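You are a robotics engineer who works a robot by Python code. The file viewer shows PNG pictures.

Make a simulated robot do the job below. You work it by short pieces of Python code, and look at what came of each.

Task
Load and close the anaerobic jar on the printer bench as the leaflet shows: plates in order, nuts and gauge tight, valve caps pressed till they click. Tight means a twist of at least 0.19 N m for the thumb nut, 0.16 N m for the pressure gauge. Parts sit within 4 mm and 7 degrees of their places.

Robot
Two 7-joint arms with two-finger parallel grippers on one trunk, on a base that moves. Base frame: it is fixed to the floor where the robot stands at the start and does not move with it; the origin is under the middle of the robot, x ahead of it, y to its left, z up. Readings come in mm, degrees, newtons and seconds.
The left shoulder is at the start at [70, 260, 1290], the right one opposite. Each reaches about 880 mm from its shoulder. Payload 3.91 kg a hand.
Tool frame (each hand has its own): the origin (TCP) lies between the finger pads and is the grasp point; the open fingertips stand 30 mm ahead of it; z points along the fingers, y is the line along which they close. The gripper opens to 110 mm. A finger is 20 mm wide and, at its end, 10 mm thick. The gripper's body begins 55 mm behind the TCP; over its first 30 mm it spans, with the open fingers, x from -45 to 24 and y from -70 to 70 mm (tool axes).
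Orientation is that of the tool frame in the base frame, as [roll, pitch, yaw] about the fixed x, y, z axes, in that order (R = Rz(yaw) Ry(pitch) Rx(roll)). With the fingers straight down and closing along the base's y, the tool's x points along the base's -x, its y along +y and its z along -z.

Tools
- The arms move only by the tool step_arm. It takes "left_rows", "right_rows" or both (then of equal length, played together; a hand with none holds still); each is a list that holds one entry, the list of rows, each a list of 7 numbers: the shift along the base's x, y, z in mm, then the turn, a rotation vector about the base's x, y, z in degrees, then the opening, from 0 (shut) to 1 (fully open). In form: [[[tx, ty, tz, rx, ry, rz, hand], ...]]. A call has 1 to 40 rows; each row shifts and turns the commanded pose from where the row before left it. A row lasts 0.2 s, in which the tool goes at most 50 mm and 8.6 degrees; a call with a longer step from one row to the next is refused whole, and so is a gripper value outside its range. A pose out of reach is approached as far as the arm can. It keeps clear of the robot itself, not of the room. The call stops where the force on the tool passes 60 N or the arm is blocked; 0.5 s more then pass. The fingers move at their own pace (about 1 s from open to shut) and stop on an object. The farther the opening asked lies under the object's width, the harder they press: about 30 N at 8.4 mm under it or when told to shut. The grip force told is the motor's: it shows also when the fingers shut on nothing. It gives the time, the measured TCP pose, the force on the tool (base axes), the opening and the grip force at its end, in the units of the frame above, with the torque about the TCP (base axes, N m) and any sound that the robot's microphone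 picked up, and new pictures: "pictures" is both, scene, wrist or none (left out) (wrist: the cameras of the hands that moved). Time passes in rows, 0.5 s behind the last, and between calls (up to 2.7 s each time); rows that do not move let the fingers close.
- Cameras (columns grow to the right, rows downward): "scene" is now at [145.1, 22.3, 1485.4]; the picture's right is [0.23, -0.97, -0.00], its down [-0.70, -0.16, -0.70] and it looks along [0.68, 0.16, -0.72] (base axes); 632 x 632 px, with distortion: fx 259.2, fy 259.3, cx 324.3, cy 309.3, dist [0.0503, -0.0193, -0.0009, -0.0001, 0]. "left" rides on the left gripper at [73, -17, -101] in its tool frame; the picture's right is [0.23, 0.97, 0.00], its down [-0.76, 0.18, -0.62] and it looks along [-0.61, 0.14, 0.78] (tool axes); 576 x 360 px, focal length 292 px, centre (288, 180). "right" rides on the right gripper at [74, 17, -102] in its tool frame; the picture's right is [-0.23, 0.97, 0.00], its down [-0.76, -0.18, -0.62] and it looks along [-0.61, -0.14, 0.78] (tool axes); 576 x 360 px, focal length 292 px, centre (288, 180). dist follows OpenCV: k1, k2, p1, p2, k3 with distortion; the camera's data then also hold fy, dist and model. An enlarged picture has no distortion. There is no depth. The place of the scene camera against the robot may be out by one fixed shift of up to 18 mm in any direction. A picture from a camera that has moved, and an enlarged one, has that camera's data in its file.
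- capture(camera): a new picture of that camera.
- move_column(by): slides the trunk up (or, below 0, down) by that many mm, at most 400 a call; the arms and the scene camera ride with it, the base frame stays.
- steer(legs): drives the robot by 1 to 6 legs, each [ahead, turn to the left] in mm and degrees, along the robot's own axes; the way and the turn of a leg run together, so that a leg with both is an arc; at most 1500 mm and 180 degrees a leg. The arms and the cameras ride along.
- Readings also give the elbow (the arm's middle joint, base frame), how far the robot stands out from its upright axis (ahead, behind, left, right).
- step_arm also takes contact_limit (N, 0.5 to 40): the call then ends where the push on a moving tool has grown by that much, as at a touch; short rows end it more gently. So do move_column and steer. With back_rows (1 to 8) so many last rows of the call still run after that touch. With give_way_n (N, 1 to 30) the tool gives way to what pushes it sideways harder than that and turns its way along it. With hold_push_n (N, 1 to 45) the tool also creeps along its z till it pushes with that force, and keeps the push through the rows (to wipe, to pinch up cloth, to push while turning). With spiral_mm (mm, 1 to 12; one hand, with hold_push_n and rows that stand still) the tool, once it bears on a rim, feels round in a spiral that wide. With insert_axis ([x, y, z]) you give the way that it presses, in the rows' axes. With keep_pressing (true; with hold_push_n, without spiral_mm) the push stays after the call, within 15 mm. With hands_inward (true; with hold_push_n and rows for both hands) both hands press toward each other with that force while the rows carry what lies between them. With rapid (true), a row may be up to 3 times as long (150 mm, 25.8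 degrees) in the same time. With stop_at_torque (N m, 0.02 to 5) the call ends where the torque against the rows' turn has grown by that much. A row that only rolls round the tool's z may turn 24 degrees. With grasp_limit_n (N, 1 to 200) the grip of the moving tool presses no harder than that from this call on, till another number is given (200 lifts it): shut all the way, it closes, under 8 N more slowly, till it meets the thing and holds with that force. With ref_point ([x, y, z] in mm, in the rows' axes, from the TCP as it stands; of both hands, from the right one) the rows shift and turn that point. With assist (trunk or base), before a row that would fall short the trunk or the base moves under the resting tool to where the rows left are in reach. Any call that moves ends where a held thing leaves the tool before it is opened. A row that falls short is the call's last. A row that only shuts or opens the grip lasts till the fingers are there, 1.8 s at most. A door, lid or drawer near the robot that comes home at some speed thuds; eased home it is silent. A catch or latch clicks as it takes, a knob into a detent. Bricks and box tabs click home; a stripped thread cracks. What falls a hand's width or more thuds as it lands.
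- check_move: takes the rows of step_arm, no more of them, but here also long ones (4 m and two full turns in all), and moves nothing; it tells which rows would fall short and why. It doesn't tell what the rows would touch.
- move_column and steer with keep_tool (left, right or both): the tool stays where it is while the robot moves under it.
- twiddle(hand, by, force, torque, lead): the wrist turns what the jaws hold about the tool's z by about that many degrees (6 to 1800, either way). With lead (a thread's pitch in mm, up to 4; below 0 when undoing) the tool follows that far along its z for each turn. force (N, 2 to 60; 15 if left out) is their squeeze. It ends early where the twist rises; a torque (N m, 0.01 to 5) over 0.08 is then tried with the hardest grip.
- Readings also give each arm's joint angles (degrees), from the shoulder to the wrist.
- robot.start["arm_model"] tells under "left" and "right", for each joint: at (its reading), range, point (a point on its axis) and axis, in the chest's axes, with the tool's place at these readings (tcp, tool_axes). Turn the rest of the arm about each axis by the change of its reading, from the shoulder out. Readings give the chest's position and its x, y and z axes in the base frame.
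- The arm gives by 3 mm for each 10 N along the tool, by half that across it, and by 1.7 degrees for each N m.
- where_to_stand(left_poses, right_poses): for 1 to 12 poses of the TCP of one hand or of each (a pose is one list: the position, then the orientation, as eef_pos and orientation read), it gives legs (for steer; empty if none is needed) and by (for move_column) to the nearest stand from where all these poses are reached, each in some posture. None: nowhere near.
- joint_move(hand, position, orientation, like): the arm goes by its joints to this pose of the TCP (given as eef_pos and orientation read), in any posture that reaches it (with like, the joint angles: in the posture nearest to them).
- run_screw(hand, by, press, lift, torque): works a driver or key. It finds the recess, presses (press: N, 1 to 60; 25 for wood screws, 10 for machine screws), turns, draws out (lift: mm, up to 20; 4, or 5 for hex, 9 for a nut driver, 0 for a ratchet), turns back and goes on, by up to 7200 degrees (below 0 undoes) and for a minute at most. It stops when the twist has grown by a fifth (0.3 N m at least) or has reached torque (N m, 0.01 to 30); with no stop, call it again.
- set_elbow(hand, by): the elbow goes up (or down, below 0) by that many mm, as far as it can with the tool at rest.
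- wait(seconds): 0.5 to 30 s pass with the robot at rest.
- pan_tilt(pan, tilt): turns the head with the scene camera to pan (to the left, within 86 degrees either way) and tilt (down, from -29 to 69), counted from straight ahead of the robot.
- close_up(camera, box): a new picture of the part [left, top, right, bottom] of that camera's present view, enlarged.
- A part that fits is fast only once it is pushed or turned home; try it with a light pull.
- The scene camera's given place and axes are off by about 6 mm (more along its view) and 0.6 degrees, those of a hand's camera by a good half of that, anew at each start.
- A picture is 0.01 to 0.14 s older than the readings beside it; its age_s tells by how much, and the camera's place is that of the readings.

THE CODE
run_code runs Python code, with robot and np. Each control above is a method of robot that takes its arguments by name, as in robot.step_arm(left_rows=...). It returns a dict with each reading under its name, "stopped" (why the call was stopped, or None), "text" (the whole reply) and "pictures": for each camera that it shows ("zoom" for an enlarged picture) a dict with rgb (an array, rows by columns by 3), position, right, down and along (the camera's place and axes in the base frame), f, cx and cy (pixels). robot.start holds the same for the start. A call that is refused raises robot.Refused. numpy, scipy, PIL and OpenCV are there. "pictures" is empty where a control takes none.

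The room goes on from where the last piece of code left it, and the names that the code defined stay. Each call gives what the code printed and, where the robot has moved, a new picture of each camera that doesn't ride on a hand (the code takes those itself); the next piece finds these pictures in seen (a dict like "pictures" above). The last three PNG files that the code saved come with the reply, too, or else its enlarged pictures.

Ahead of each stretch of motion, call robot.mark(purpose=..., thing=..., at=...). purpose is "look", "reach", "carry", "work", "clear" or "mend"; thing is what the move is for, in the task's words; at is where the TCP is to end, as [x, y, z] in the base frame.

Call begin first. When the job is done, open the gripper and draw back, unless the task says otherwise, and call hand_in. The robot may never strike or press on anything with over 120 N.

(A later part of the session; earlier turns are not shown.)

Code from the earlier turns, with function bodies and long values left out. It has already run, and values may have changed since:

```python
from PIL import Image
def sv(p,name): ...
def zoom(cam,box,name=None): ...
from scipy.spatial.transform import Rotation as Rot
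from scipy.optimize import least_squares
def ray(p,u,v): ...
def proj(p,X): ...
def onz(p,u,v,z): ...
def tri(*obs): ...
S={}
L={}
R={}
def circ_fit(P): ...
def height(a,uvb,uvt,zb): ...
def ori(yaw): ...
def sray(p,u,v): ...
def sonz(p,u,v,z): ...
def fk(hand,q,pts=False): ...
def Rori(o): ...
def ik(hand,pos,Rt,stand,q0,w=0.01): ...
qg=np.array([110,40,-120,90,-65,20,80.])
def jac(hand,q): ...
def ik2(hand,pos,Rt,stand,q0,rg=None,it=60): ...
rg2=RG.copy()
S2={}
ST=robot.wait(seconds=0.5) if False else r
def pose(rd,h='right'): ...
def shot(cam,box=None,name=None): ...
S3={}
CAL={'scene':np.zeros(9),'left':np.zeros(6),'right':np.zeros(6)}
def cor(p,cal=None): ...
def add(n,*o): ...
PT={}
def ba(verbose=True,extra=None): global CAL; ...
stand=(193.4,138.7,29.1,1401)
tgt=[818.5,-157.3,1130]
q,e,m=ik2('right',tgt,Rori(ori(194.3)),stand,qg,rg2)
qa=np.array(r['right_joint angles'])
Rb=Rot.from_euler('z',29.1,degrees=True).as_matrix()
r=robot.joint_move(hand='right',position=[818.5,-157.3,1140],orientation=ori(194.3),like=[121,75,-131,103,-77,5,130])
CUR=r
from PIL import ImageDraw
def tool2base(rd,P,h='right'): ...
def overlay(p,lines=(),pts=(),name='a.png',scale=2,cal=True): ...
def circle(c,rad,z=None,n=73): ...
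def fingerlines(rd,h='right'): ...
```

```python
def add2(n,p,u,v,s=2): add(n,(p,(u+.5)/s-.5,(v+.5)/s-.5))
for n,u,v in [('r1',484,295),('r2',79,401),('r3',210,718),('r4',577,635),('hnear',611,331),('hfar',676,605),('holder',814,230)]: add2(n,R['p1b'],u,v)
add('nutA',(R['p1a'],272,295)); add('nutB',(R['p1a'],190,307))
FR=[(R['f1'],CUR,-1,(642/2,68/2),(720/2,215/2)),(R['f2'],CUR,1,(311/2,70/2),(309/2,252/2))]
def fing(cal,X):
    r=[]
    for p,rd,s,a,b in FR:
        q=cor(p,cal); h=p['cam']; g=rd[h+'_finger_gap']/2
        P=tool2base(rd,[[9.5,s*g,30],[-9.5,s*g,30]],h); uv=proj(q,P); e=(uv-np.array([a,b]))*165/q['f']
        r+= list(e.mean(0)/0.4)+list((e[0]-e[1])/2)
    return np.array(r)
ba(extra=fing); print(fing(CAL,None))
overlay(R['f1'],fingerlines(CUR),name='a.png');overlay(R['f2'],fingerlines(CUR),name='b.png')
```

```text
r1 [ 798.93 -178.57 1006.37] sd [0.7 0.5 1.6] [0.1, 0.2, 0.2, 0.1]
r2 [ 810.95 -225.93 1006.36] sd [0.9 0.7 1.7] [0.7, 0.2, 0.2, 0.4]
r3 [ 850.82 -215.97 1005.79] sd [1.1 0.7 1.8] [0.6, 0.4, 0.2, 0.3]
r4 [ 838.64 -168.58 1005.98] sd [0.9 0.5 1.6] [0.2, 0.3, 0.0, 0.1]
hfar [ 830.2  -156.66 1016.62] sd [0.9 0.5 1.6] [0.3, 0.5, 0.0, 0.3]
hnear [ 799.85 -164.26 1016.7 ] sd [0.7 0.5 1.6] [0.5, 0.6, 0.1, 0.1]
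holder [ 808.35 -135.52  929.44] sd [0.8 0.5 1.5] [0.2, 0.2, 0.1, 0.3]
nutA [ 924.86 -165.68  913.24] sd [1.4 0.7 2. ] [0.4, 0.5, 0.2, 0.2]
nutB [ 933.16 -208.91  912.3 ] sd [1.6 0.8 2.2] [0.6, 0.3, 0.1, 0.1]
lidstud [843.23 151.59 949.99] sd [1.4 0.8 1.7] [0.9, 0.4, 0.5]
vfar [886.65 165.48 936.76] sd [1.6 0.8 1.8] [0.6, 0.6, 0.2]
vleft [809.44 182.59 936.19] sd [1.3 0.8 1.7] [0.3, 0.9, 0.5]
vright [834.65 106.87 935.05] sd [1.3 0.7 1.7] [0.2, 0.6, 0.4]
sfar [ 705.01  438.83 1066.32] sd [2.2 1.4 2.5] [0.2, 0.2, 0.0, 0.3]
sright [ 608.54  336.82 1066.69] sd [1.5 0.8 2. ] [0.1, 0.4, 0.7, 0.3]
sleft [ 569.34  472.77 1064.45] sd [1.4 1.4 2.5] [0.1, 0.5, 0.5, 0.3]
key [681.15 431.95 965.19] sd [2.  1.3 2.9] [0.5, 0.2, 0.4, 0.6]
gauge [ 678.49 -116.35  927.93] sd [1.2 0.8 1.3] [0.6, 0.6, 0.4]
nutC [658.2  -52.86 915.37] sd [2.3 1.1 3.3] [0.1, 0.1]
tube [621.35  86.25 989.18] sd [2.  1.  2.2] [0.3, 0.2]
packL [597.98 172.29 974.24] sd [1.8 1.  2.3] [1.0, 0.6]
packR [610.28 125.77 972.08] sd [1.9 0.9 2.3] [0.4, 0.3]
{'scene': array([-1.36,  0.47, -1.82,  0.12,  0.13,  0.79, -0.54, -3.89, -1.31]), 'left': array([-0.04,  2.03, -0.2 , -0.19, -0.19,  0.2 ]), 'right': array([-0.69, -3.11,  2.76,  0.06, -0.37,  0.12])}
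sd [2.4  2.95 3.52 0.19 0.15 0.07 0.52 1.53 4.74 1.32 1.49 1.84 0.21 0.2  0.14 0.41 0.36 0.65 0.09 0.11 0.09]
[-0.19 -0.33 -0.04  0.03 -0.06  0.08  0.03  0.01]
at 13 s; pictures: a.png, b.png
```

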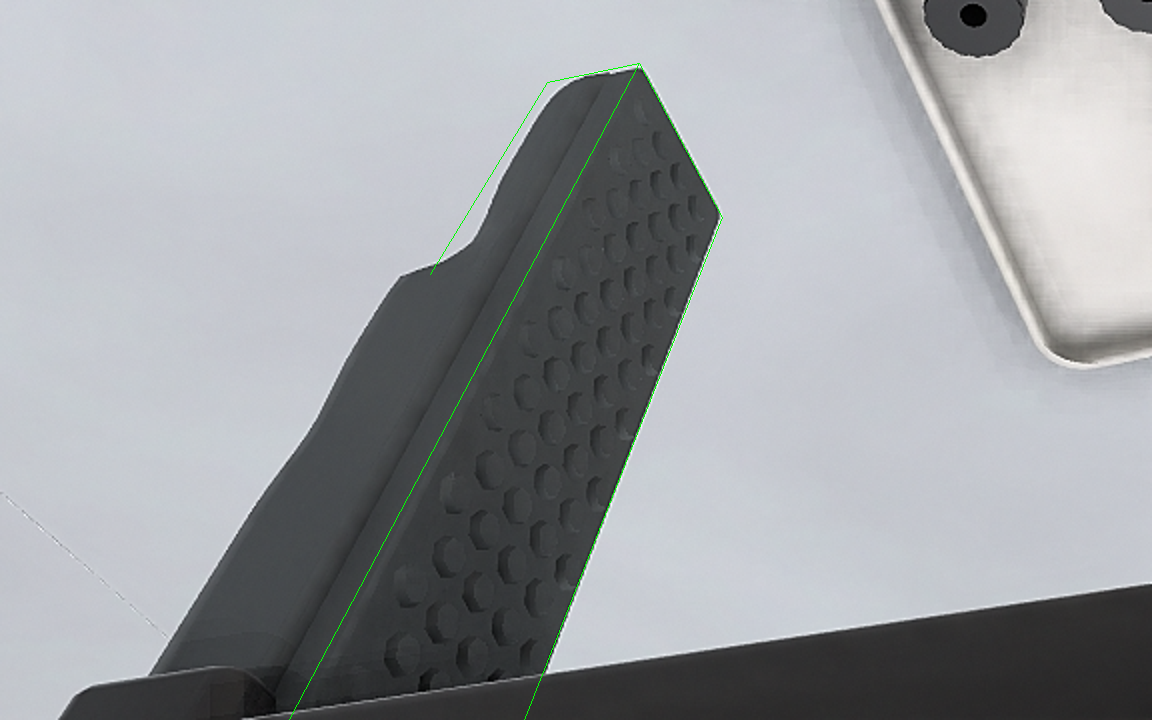

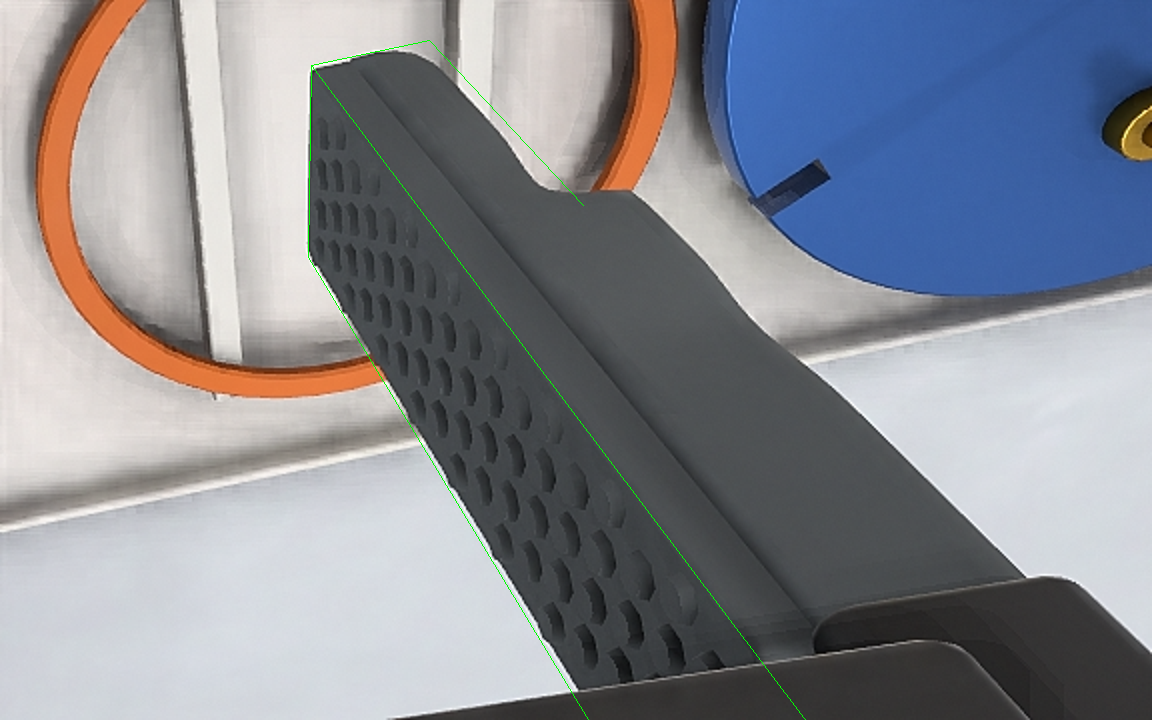

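```python
from scipy.ndimage import map_coordinates, gaussian_filter
def edges(p,c,rad,z,angs,w=2.0,sig=0.8,thr=4):
    q=cor(p); im=gaussian_filter(p['rgb'].astype(float),(sig,sig,0)); H,W=im.shape[:2]; out=[]
    ts=np.linspace(-w,w,81)
    for a in np.radians(angs):
        P=np.c_[c[0]+(rad+ts)*np.cos(a),c[1]+(rad+ts)*np.sin(a),np.full(len(ts),z)]; uv=proj(q,P)
        if uv.min()<2 or uv[:,0].max()>W-3 or uv[:,1].max()>H-3: continue
        v=np.stack([map_coordinates(im[...,k],[uv[:,1],uv[:,0]],order=1) for k in range(3)],1)
        g=np.linalg.norm(np.gradient(v,axis=0),axis=1); g=gaussian_filter(g,2); k=g.argmax()
        step=np.linalg.norm(uv[1]-uv[0])
        if 2<k<78 and g[k]/step>thr: out.append(uv[k])
    return np.array(out).reshape(-1,2)
def fitcirc(views,c,rad,z,fix=(),w=2.0,thr=4,iters=2,verbose=True):
    x=np.array([c[0],c[1],rad,z],float); free=[i for i,n in enumerate(['x','y','r','z']) if n not in fix]
    for it in range(iters):
        E=[(cor(p),edges(p,x[:2],x[2],x[3],an,w if it==0 else min(w,1.2),thr=thr)) for p,an in views]
        def f(y):
            xx=x.copy(); xx[free]=y; r=[]
            for q,e in E:
                if len(e)==0: continue
                d=q['along']+np.outer((e[:,0]-q['cx'])/q['f'],q['right'])+np.outer((e[:,1]-q['cy'])/q['f'],q['down'])
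                P=q['position']+d*((xx[3]-q['position'][2])/d[:,2])[:,None]; r.append(np.linalg.norm(P[:,:2]-xx[:2],axis=1)-xx[2])
            return np.concatenate(r)
        s=least_squares(f,x[free],loss='cauchy',f_scale=0.25); x[free]=s.x
    if verbose: print('circle',x,'n',[len(e) for _,e in E],'med',round(float(np.median(np.abs(s.fun))),2))
    return x
AL=np.arange(0,360,3)
def h2(p,u,v,z): return onz(cor(p),(u+.5)/2-.5,(v+.5)/2-.5,z)
def h1(p,u,v,z): return onz(cor(p),u,v,z)
print('r2 base',tri((cor(R['p1b']),229/2,198/2),(cor(S3['rack']),428,437),(cor(S['rack']),404,430)))
print('pocket corner',tri((cor(R['p1b']),768/2,444/2),(cor(S3['rack']),153,295),(cor(S['rack']),152,281)))
x=fitcirc([(R['p1b'],AL),(R['a'],AL)],[819.5,-177],57.5,903,fix=('z',),w=4)
x2=fitcirc([(S3['rack'],np.arange(-90,90,3))],[819.5,-177],57.5,903,fix=('z',),w=4)
print(circ_fit([h1(S3['rack'],u,v,903) for u,v in [(65,375),(100,288),(200,253),(390,313),(466,450),(420,542),(300,571),(170,527),(90,447)]]))
print('notch',[h1(S3['rack'],u,v,903) for u,v in [(319,543),(356,538),(329,570),(367,564)]])
print('notch',[h1(S['rack'],u,v,903) for u,v in [(292,497),(324,495),(296,517),(332,515)]])
print('pocket inner top',[h2(R['p1b'],u,v,929) for u,v in [(591,79),(681,55),(752,435),(684,453)]])
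print('handle top',[h2(R['p1b'],u,v,1016.6) for u,v in [(599,334),(621,329),(687,603),(665,608)]])
fitcirc([(R['p1b'],AL)],PT['holder'],7.3,929.4,fix=('z',),w=1.5);fitcirc([(R['p1b'],AL)],PT['holder'],10.3,929.4,fix=('z',),w=1.5)
```

```text
r2 base (array([ 810.75, -225.72,  903.28]), [0.8, 0.1, 0.8])
pocket corner (array([ 839.51, -140.52,  928.35]), [0.2, 0.6, 0.7])
circle [ 819.77 -180.2    58.47  903.  ] n [82, 71] med 0.08
circle [ 819.97 -179.33   58.39  903.  ] n [49] med 0.11
(array([ 820.2 , -179.73]), np.float64(58.36657414822227), array([ 0.04,  1.15, -0.18, -0.44, -0.45,  0.71,  0.59, -0.5 , -0.96]))
notch [array([ 771.28, -186.46,  903.  ]), array([ 773.65, -197.49,  903.  ]), array([ 762.08, -187.55,  903.  ]), array([ 764.78, -198.86,  903.  ])]
notch [array([ 771.4 , -187.11,  903.  ]), array([ 774.47, -197.14,  903.  ]), array([ 762.44, -187.72,  903.  ]), array([ 765.74, -198.91,  903.  ])]
pocket inner top [array([ 789.23, -168.5 ,  929.  ]), array([ 786.11, -155.88,  929.  ]), array([ 837.92, -143.38,  929.  ]), array([ 840.85, -153.99,  929.  ])]
handle top [array([ 800.09, -165.52, 1016.6 ]), array([ 799.55, -163.13, 1016.6 ]), array([ 830.15, -155.11, 1016.6 ]), array([ 830.8, -157.7, 1016.6])]
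circle [ 808.33 -135.72    6.67  929.4 ] n [120] med 0.03
circle [ 808.31 -135.73    9.33  929.4 ] n [112] med 0.05
at 13 s; pictures: none, as the robot has not moved
```

```python
JC=np.mean([PT[k] for k in['sfar','sright','sleft']],0); print(JC,[ (round(np.linalg.norm((PT[k]-JC)[:2]),1),round(np.degrees(np.arctan2(*(PT[k]-JC)[1::-1])),1)) for k in['sfar','sright','sleft','key']])
far=np.arange(-30,100,3); near=np.arange(170,270,3)
x=fitcirc([(S['jar'],far),(S2['jar'],far),(S3['jar'],far),(L['jar'],np.arange(-100,90,3))],JC,91,1036,w=4)
print('stud bases',tri((cor(S['jar']),453,279),(cor(L['jar']),127,90),(cor(S3['jar']),491,300),(cor(S2['jar']),450,406)))
print('key base',tri((cor(L['jar']),262,131),(cor(S3['jar']),371,288),(cor(S2['jar']),332,313)))
J=[627.6,416.1]
overlay(S3['jar'],[circle(J,60,1038),circle(J,64,1038),circle(J,91,1035),circle(J,60,908)],name='a.png')
overlay(L['jar'],[circle(J,60,1038),circle(J,64,1038),circle(J,91,1035),circle(J,60,908)],name='b.png')
```

```text
[ 627.63  416.14 1065.82] [(np.float64(80.6), np.float64(16.3)), (np.float64(81.6), np.float64(-103.5)), (np.float64(81.3), np.float64(135.8)), (np.float64(55.8), np.float64(16.5))]
circle [ 626.49  415.62   91.7  1036.17] n [44, 44, 44, 55] med 0.16
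stud bases (array([ 607.64,  336.79, 1035.57]), [0.2, 0.3, 0.3, 0.8])
key base (array([675.93, 429.67, 914.08]), [1.1, 0.4, 1.4])
at 13 s; pictures: a.png, b.png
```

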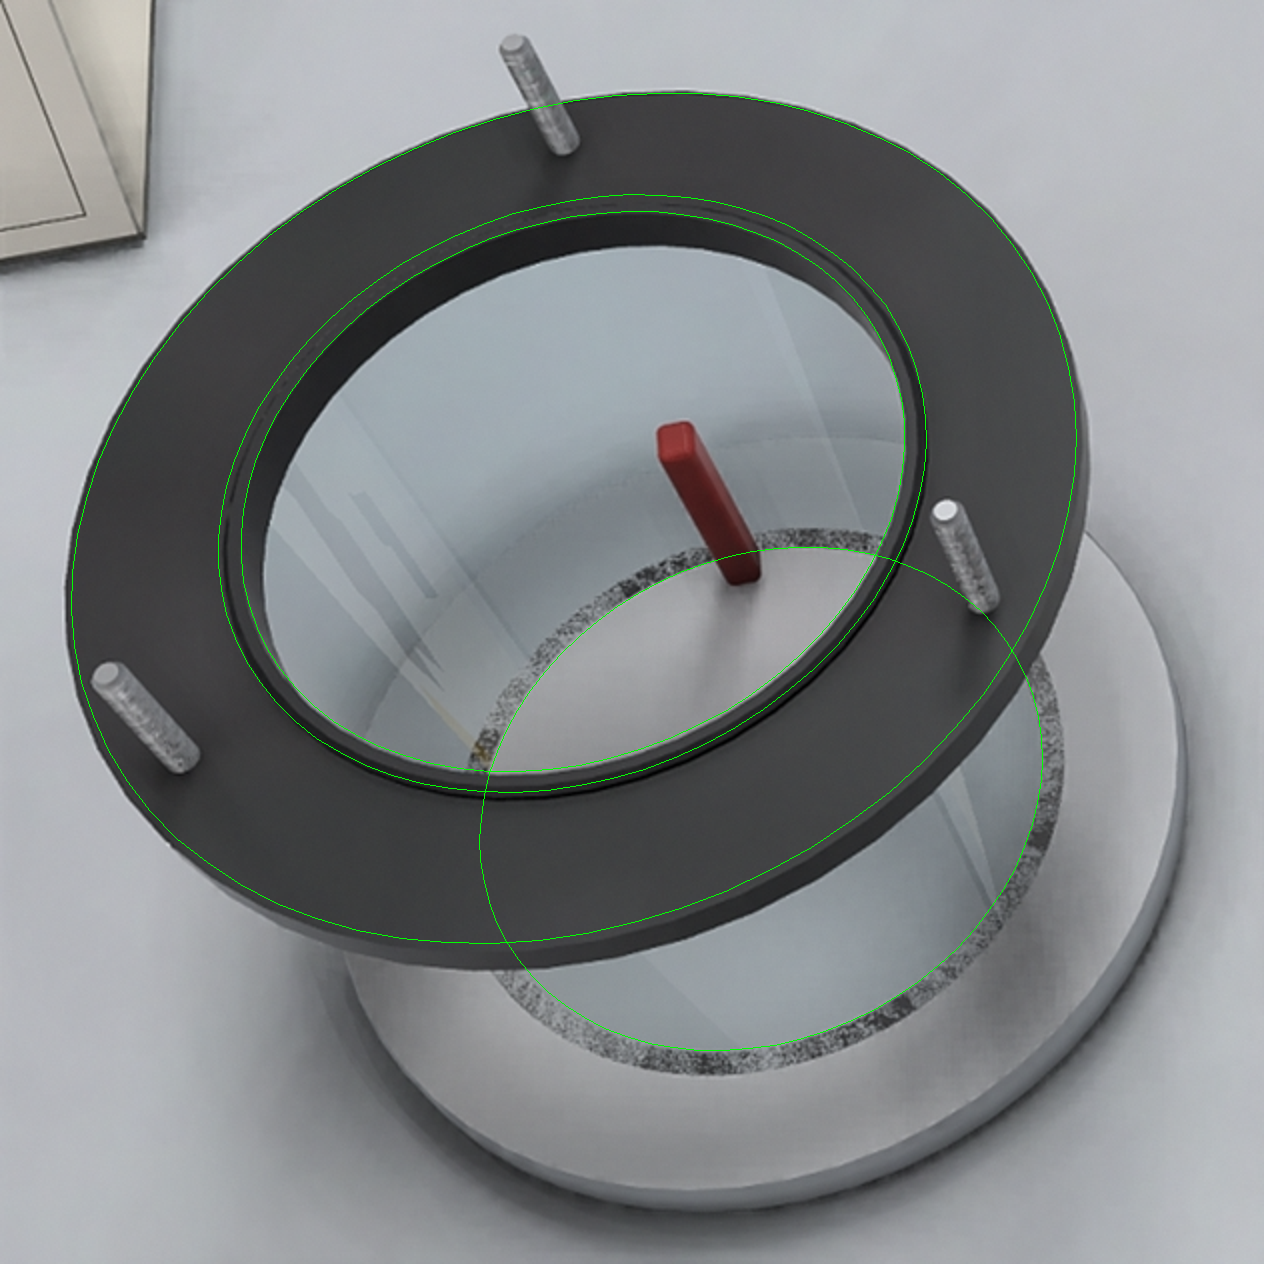

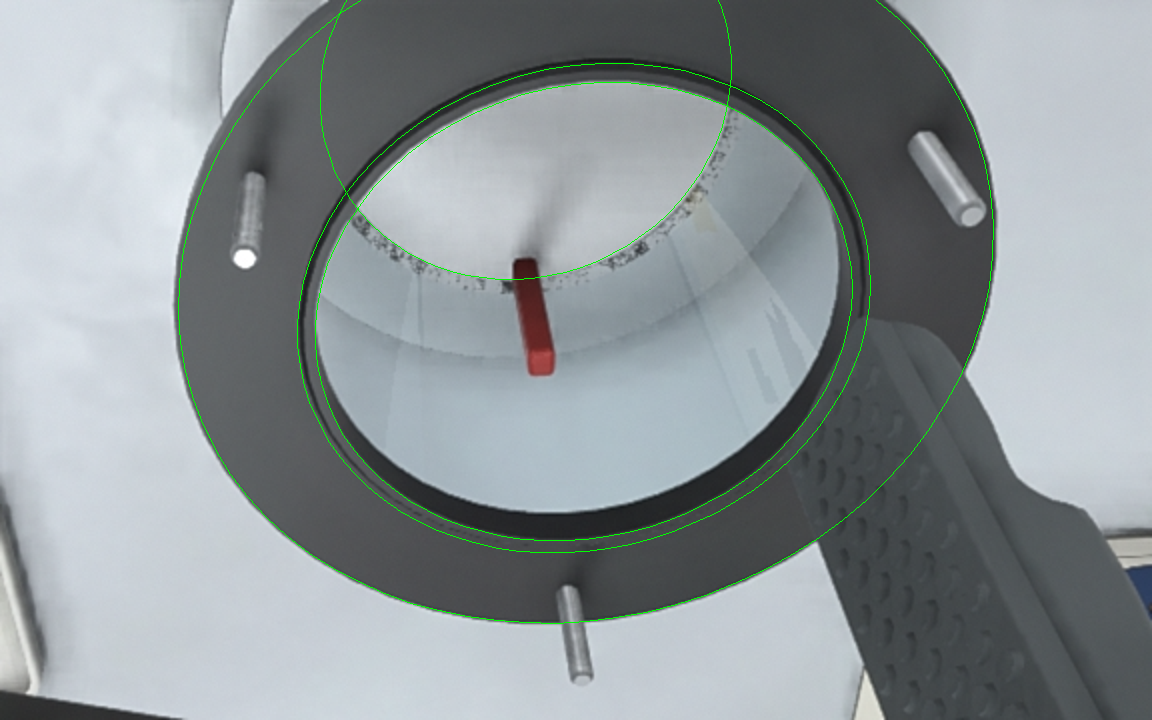

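```python
from scipy.spatial.transform import Slerp
GR={'right':1.0,'left':1.0}
def Ryaw(y): return Rori([180,0,y])
def yaw_of(rd,h='right'): 
    Rm=pose(rd,h)[1]; return np.degrees(np.arctan2(Rm[1,0],Rm[0,0]))
def plan(wps,h='right',v=40,w=8.0,blend=25,start=None,ease=True):
    """wps: list of (pos, R or None, opening mm or None); smooth rows through them"""
    p0,R0=start if start is not None else pose(CUR,h)
    P=[p0];Rs=[R0];G=[GR[h]]
    for p,Rm,g in wps:
        P.append(np.array(p,float));Rs.append(Rs[-1] if Rm is None else (Ryaw(Rm) if np.isscalar(Rm) else Rm));G.append(G[-1] if g is None else g/110)
    P=np.array(P);RR=Rot.from_matrix(np.array(Rs))
    seg=[max(np.linalg.norm(P[i+1]-P[i])/v,np.degrees((RR[i+1]*RR[i].inv()).magnitude())/w,0.3) for i in range(len(P)-1)]
    Tt=np.r_[0,np.cumsum(seg)]; n=int(np.ceil(Tt[-1]+(1.5 if ease else 0)))
    wt=np.ones(n)
    if ease and n>=3: wt[0]=0.5;wt[-1]=0.3;wt[-2]=0.7 if n>3 else 1
    ts=np.r_[0,np.cumsum(wt)]/wt.sum()*Tt[-1]; ts[-1]=Tt[-1]
    pp=np.stack([np.interp(ts,Tt,P[:,k]) for k in range(3)],1); rr=Slerp(Tt,RR)(np.clip(ts,0,Tt[-1])); gg=np.interp(ts,Tt,G)
    if blend and n>4:
        sm=pp.copy(); sm[1:-1]=(pp[:-2]+2*pp[1:-1]+pp[2:])/4; sm[1]=pp[1]; sm[-2]=pp[-2]; pp=sm
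    rows=[list(pp[i+1]-pp[i])+list(np.degrees((rr[i+1]*rr[i].inv()).as_rotvec()))+[float(np.clip(gg[i+1],0,1))] for i in range(n)]
    return [[float(x) for x in r_] for r_ in rows]
def brief(rd,h='right'):
    print(f"t={rd['time']} {h}: pos",rd[h+'_eef_pos'],'ori',rd[h+'_orientation'],'F',rd[h+'_wrist_force'],'T',rd[h+'_wrist_torque'],'gap',rd[h+'_finger_gap'],'gf',rd[h+'_gripper_force'],'q',rd[h+'_joint angles'],'stopped:',rd['stopped'])
    known=('time','left_','right_','trunk','robot x','stands','chest','head')
    for l in rd['text'].split('\n'):
        if not l.startswith(known): print('   >',l)
def run(rows,h='right',**kw):
    global CUR
    for i in range(0,len(rows),40):
        CUR=robot.step_arm(**{h+'_rows':[rows[i:i+40]]},**kw); GR[h]=rows[i:i+40][-1][6]
        if CUR['stopped']: break
    brief(CUR,h); return CUR
def go(wps,h='right',v=40,w=8.0,tail=(),**kw): return run(plan(wps,h,v,w)+list(tail),h,**kw)
def still(g,n=1): return [[0,0,0,0,0,0,g/110]]*n
def check(rows,h='right'): print(robot.check_move(**{h+'_rows':[rows]})['text'])
HC=np.array([815.1,-160.4])
robot.mark(purpose='reach',thing='plate rack',at=[815.1,-160.4,1013])
rows=plan([([*HC,1060],194.4,26),([*HC,1013],194.4,26)],v=30); check(rows)
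run(rows)
R['g1']=shot('right',None,'a.png')
```

```text
every row is in reach
t=15.4 right: pos [822.6, -158.3, 1051.0] ori [-178.2, 1.9, -165.4] F [1.1, 1.7, 5.4] T [-0.04, -0.08, 0.0] gap 27.8 gf 0.0 q [98.5, 75.5, -119.2, 99.3, -68.4, -3.6, 127.6] stopped: stopped in row 6 (right hand): the force on the tool passed its limit at 65 N (the readings are from after the stop); the commanded pose is now the measured one
   > right joints allow a turn about the tool's z of: [40.0, -300.0]
   > stops so far: 1, the hardest at 65 N
   > stopped in row 6 (right hand): the force on the tool passed its limit at 65 N (the readings are from after the stop); the commanded pose is now the measured one
at 15 s; hardest force stop 65 N; pictures: scene, a.png
```

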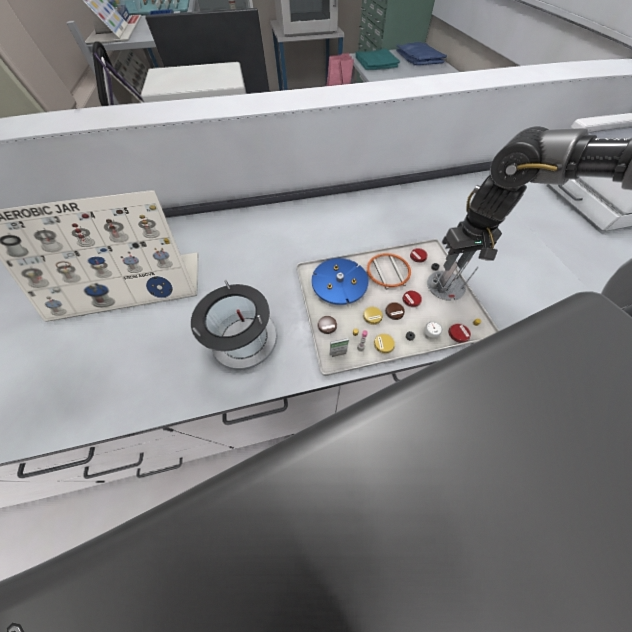

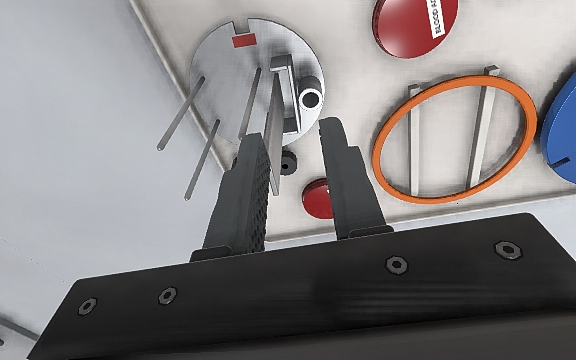

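```python
print(CUR['text'])
R['g1a']=shot('right',[140,5,380,200]); 
overlay(R['g1a'],[circle([819.8,-180.1],58.4,903)]+fingerlines(CUR),pts=[PT[k] for k in ['r1','r2','r3','r4','hfar','hnear','holder']],name='a.png')
p=shot('scene',[415,225,505,315]); overlay(p,[circle([819.8,-180.1],58.4,903)]+fingerlines(CUR),pts=[PT[k] for k in ['r1','r2','r3','r4','hfar','hnear','holder']],name='b.png')
```

```text
time: 15.4
left_eef_pos: [493.0, 694.0, 1334.9]
left_orientation: [-179.9, -0.1, -150.9]
left_wrist_force: [0.7, 0.2, 0.3]
left_wrist_torque: [0.01, 0.04, 0.02]
left_finger_gap: 109.6
left_gripper_force: 0.1
left_joint angles: [130.5, 36.1, -120.9, 92.8, -84.0, 31.4, 139.5]
left_elbow: [251.1, 699.5, 1595.1]
right_eef_pos: [822.6, -158.3, 1051.0]
right_orientation: [-178.2, 1.9, -165.4]
right_wrist_force: [1.1, 1.7, 5.4]
right_wrist_torque: [-0.04, -0.08, 0.0]
right_finger_gap: 27.8
right_gripper_force: 0.0
right_joint angles: [98.5, 75.5, -119.2, 99.3, -68.4, -3.6, 127.6]
right_elbow: [662.0, -309.2, 1401.9]
right joints allow a turn about the tool's z of: [40.0, -300.0]
trunk travel left (down, up): [-911.0, 29.0]
robot x, y, heading: [193.4, 138.7, 29.1]
stands out: [589.0, 284.0, 545.0, 689.0]
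chest position: [189.8, 137.5, 1399.3]
chest axes: [[0.873, 0.4878, 0.0002], [-0.4878, 0.873, -0.0006], [-0.0005, 0.0004, 1.0]]
head pan, tilt: [-24.9, 58.0]
stops so far: 1, the hardest at 65 N
stopped in row 6 (right hand): the force on the tool passed its limit at 65 N (the readings are from after the stop); the commanded pose is now the measured one
at 15 s; pictures: a.png, b.png
```

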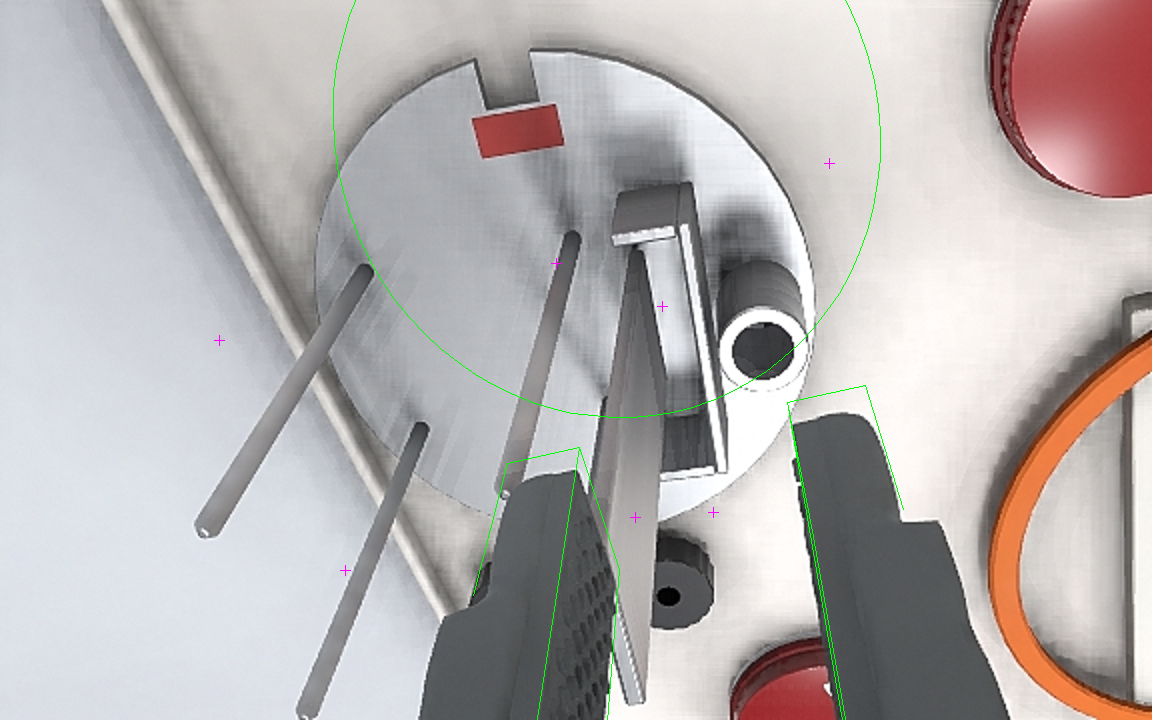

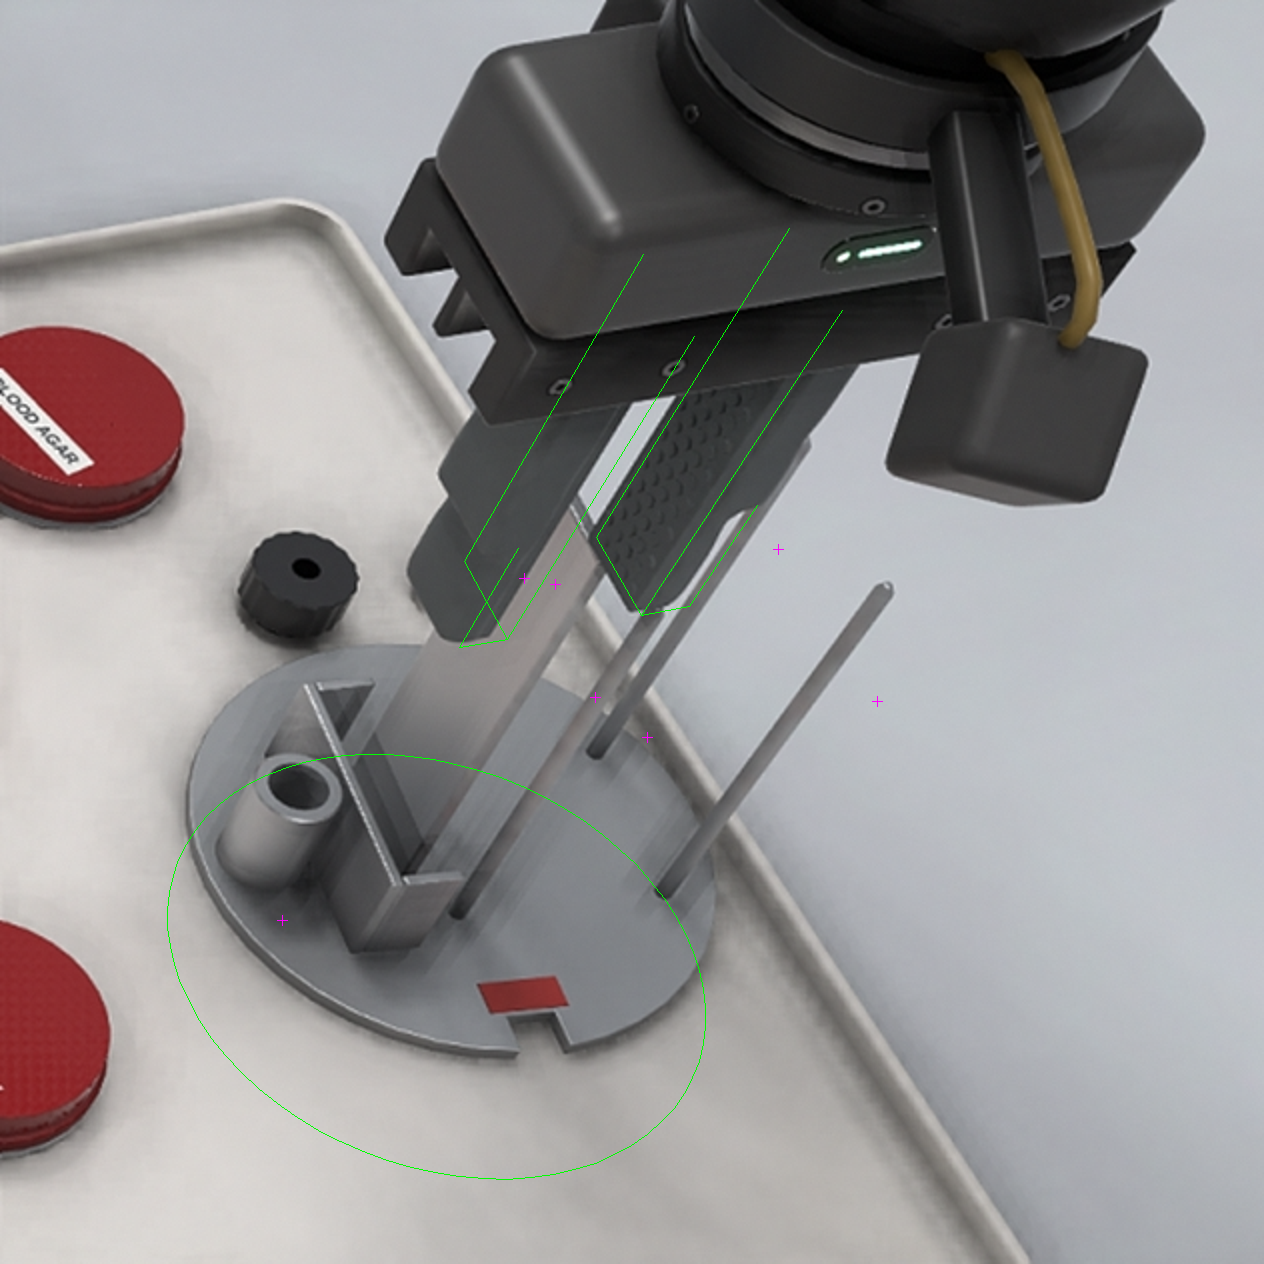

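```python
CUR=robot.wait(seconds=0.5); brief(CUR)
R['g2']=shot('right',[140,5,380,200]); S3['g2']=shot('scene',[415,245,485,315])
x=fitcirc([(R['g2'],np.r_[130:330:3])],[855,-182],58.4,903,fix=('z','r'),w=8)
x2=fitcirc([(S3['g2'],np.r_[-90:100:3])],x,58.4,903,fix=('z','r'),w=4)
overlay(R['g2'],[circle(x,58.4,903)]+fingerlines(CUR),pts=[PT['nutA'],PT['nutB']],name='a.png')
sv(S3['g2'],'b.png')
```

```text
t=16.0 right: pos [822.3, -158.5, 1051.2] ori [-178.5, 1.6, -165.6] F [0.5, -0.4, 0.4] T [-0.01, -0.01, 0.02] gap 28.2 gf 0.0 q [98.5, 75.3, -119.2, 99.2, -68.7, -3.3, 127.8] stopped: None
   > stops so far: 1, the hardest at 65 N
circle [ 854.17 -189.41   58.4   903.  ] n [63] med 0.13
circle [ 853.65 -189.99   58.4   903.  ] n [51] med 0.14
at 16 s; pictures: scene, a.png, b.png
```

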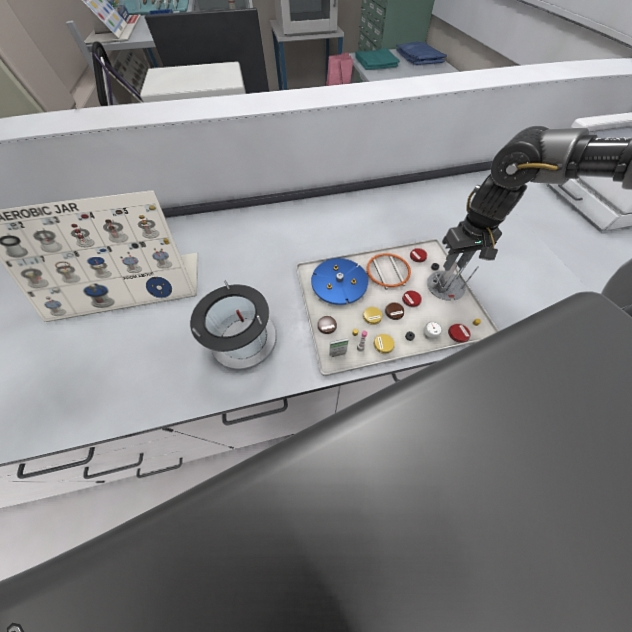

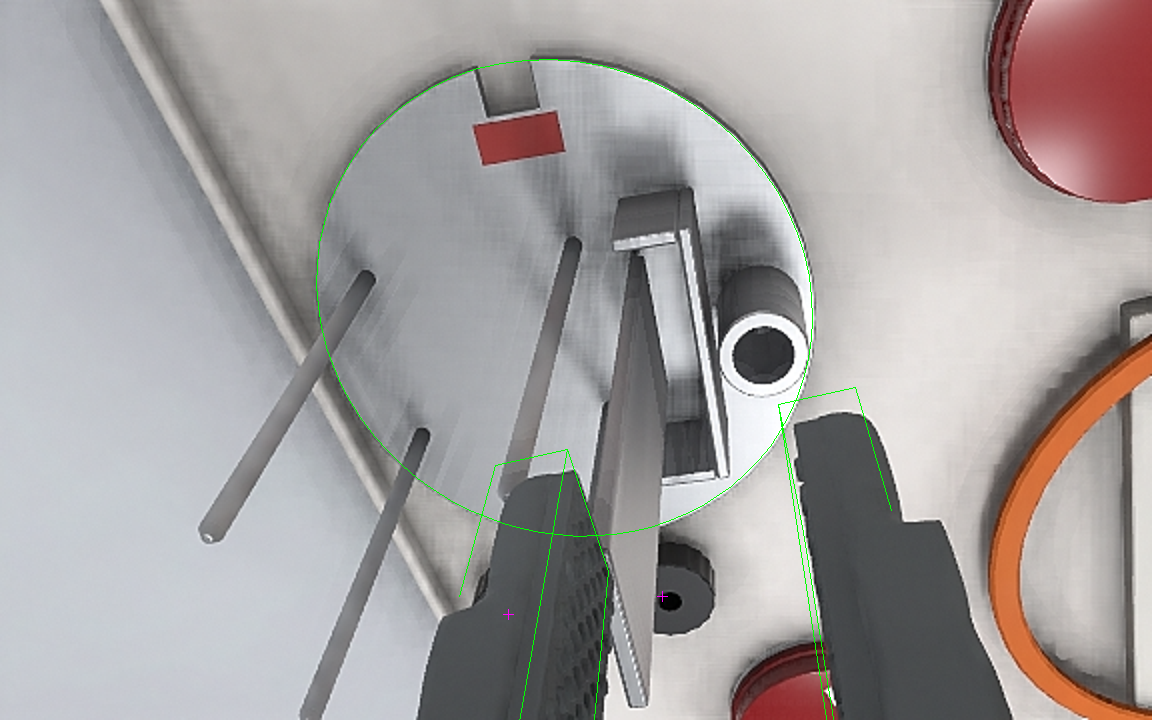

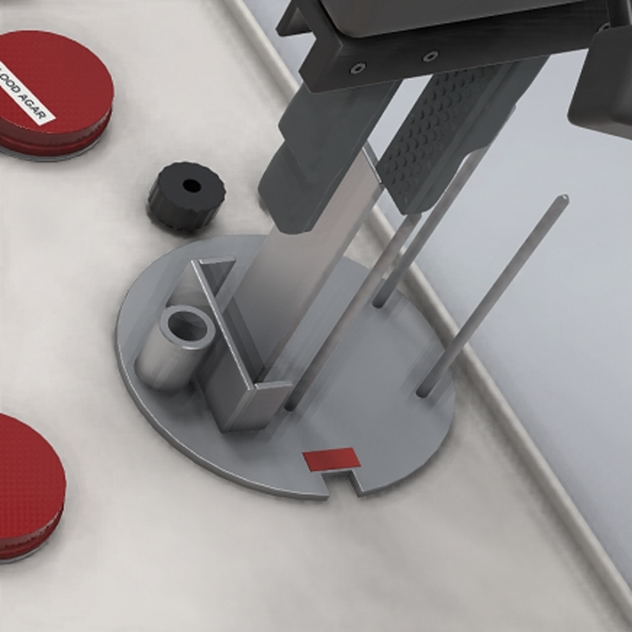

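```python
def camintool(p,rd,h='right'):
    t,Rm=pose(rd,h); M=np.array([p['right'],p['down'],p['along']]).T
    return Rm.T@(p['position']-t), Rot.from_matrix(Rm.T@M).as_euler('xyz',degrees=True)
print(camintool(R['g2'],CUR)); print(camintool(R['f1'],FR[0][1])); print(camintool(R['t'],robot.start))
print(camintool(R['a'],ST))
print(R['g2']['f'],R['g2']['cx'],R['g2']['cy'],R['f1']['f'],R['f1']['cx'],R['f1']['cy'])
p=shot('right',[200,95,392,215]); overlay(p,fingerlines(CUR),name='a.png')
```

```text
(array([  71.85,   17.03, -101.73]), array([-38.5 ,   0.06, 103.14]))
(array([  74.4 ,   16.58, -101.23]), array([-38.54,  -0.14, 103.02]))
(array([  74.28,   16.8 , -100.87]), array([-38.59,   0.09, 103.18]))
(array([  74.03,   16.97, -100.1 ]), array([-38.55,  -0.06, 103.13]))
538.6 339.7 323.1 750.2 586.3 115.7
at 16 s; pictures: a.png
```

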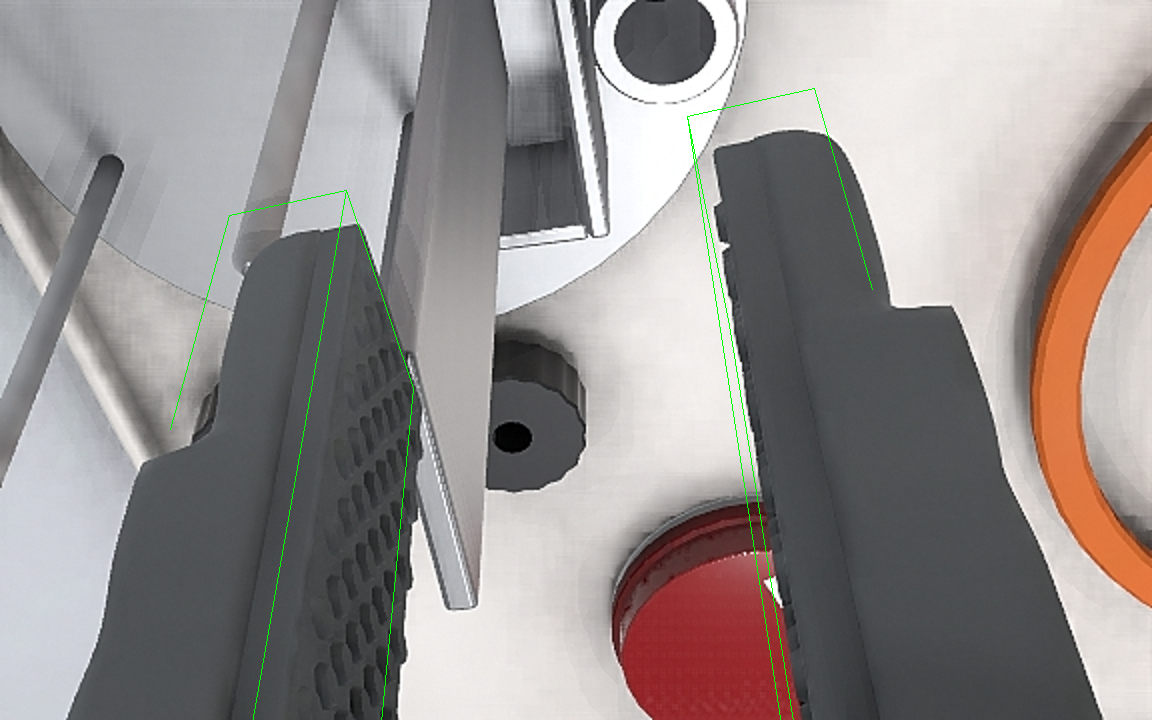

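```python
def camM(q): return np.array([q['right'],q['down'],q['along']]).T
_q=cor(R['f1']); _t,_R=pose(FR[0][1]); CT={'right':(_R.T@(_q['position']-_t), _R.T@camM(_q))}; print(CT)
def toolcam(p):
    q=cor(p); c,M=CT[p['cam']]; Rm=camM(q)@M.T; return q['position']-Rm@c,Rm
def fl(p,gap):
    t,Rm=toolcam(p); g=gap/2; out=[]
    for s in(1,-1):
        out.append(np.array([[10,s*g,-55],[10,s*g,30],[-10,s*g,30],[-10,s*g,-55]])@Rm.T+t)
        out.append(np.array([[10,s*g,30],[10,s*(g+10),30],[10,s*(g+10),0]])@Rm.T+t)
    return out
def R2(a): a=np.radians(a); return np.array([[np.cos(a),-np.sin(a)],[np.sin(a),np.cos(a)]])
c0=np.array([819.8,-180.1]); RK={}
for k in ['r1','r2','r3','r4','hfar','hnear','holder']: RK[k]=np.r_[R2(-14.4)@(PT[k][:2]-c0),PT[k][2]-903]
print(RK)
RK={'r1':[-20.5,6.6,103.2],'r2':[-20.5,-42.2,103.2],'r3':[20.5,-42.2,103.2],'r4':[20.5,6.6,103.2],'hfar':[15.8,20.2,113.6],'hnear':[-15.8,20.2,113.6],'holder':[0,45.9,26.4],'notch':[-48.6,0,0]}
RK={k:np.array(v) for k,v in RK.items()}
def rackpt(x,P): P=np.atleast_2d(P); return np.c_[P[:,:2]@R2(x[3]).T+x[:2],P[:,2]+x[2]]
def fitrack(obs,x0,free=(0,1,3)):
    x=np.array(x0,float); free=list(free)
    def f(y):
        xx=x.copy();xx[free]=y
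        return np.concatenate([proj(cor(p),rackpt(xx,P))[0]-uv for p,P,uv in obs])
    s=least_squares(f,x[free],loss='soft_l1'); x[free]=s.x; print('rack',x,'res',np.round(s.fun,1)); return x
def half(u,v): return ((u+.5)/2-.5,(v+.5)/2-.5)
p=R['g2']
xr=fitrack([(p,RK['notch'],half(513,113)),(p,RK['r2'],half(209,537)),(p,RK['holder'],half(764,354)),(p,RK['hfar'],half(638,705)),(p,RK['r3']*[1,1,0],half(421,436)),(p,RK['r1']*[1,1,0],half(573,245))],[854,-189.5,903,14])
print(toolcam(p)[0],Rot.from_matrix(toolcam(p)[1]).as_euler('xyz',degrees=True), 'handle',rackpt(xr,[0,20.2,113.6]))
overlay(p,fl(p,28.2),pts=rackpt(xr,list(RK.values())),name='a.png')
```

```text
{'right': (array([ 75.26,  16.06, -97.13]), array([[-0.23, -0.76, -0.6 ],
       [ 0.97, -0.18, -0.15],
       [ 0.01, -0.62,  0.78]]))}
{'r1': array([-19.84,   6.67, 103.37]), 'r2': array([-19.97, -42.19, 103.36]), 'r3': array([ 21.12, -42.45, 102.79]), 'r4': array([ 21.12,   6.48, 102.98]), 'hfar': array([ 15.9 ,  20.11, 113.62]), 'hnear': array([-15.38,  20.3 , 113.7 ]), 'holder': array([ 0.  , 46.03, 26.44])}
rack [ 854.74 -189.44  903.     10.63] res [-0.7  2.6  0.6 -2.3 -1.1  0.7 -0.2 -2.5  1.9 -0.3  0.1  0.3]
[ 824.57 -157.23 1051.7 ] [-178.71    1.61 -165.72] handle [[ 851.02 -169.58 1016.6 ]]
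at 16 s; pictures: a.png
```

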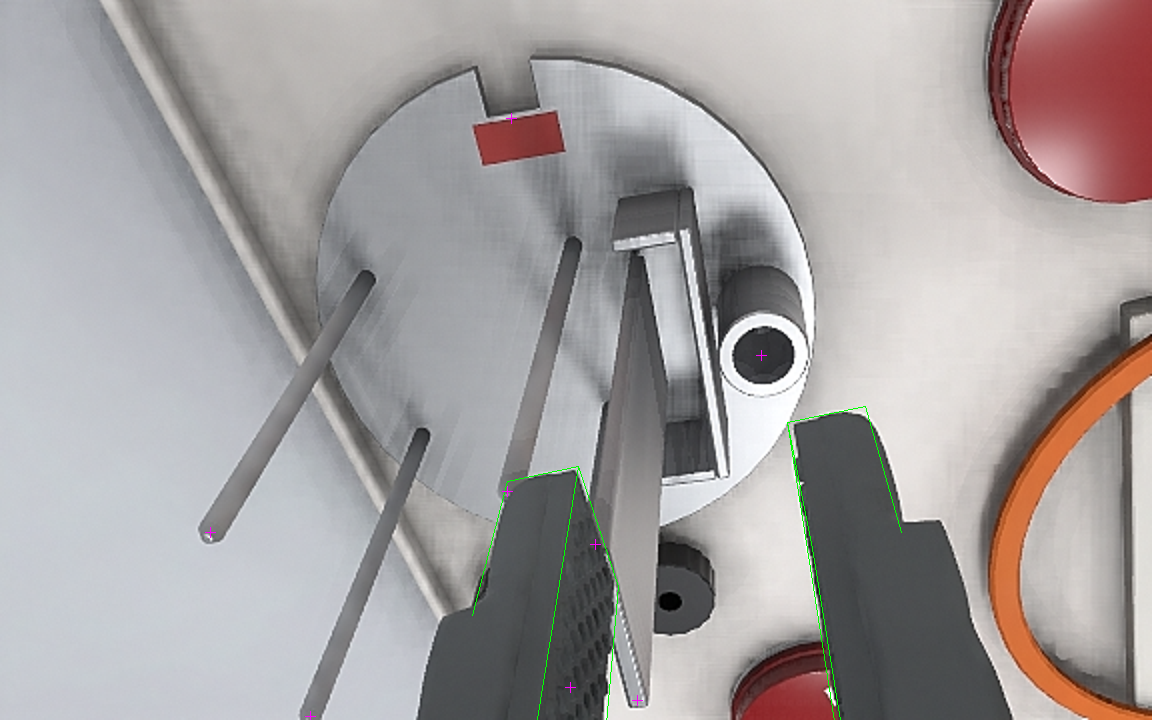

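```python
robot.mark(purpose='mend',thing='plate rack',at=[851,-169.6,1013])
t0_,R0_=toolcam(R['g2'])
rows=plan([([836,-162,1057],None,None),([851,-169.6,1053],190.6,26)],v=12,w=2,start=(t0_,R0_)); 
run(rows+still(26))
R['g3']=shot('right',[140,5,380,200]); p=R['g3']; print(toolcam(p)[0],Rot.from_matrix(toolcam(p)[1]).as_euler('xyz',degrees=True))
overlay(p,fl(p,CUR['right_finger_gap'])+[circle(xr,58.4,903)],pts=rackpt(xr,list(RK.values())),name='a.png')
```

```text
t=18.2 right: pos [850.4, -172.9, 1053.1] ori [-179.7, 0.0, -169.3] F [-0.2, 0.2, -0.8] T [0.02, -0.01, 0.03] gap 26.0 gf 0.1 q [97.7, 73.2, -118.6, 89.5, -69.1, 2.2, 124.7] stopped: None
   > right joints allow a turn about the tool's z of: [50.0, -300.0]
   > stops so far: 1, the hardest at 65 N
[ 850.8  -171.17 1053.39] [-179.8    -0.03 -169.4 ]
at 18 s; pictures: scene, a.png
```

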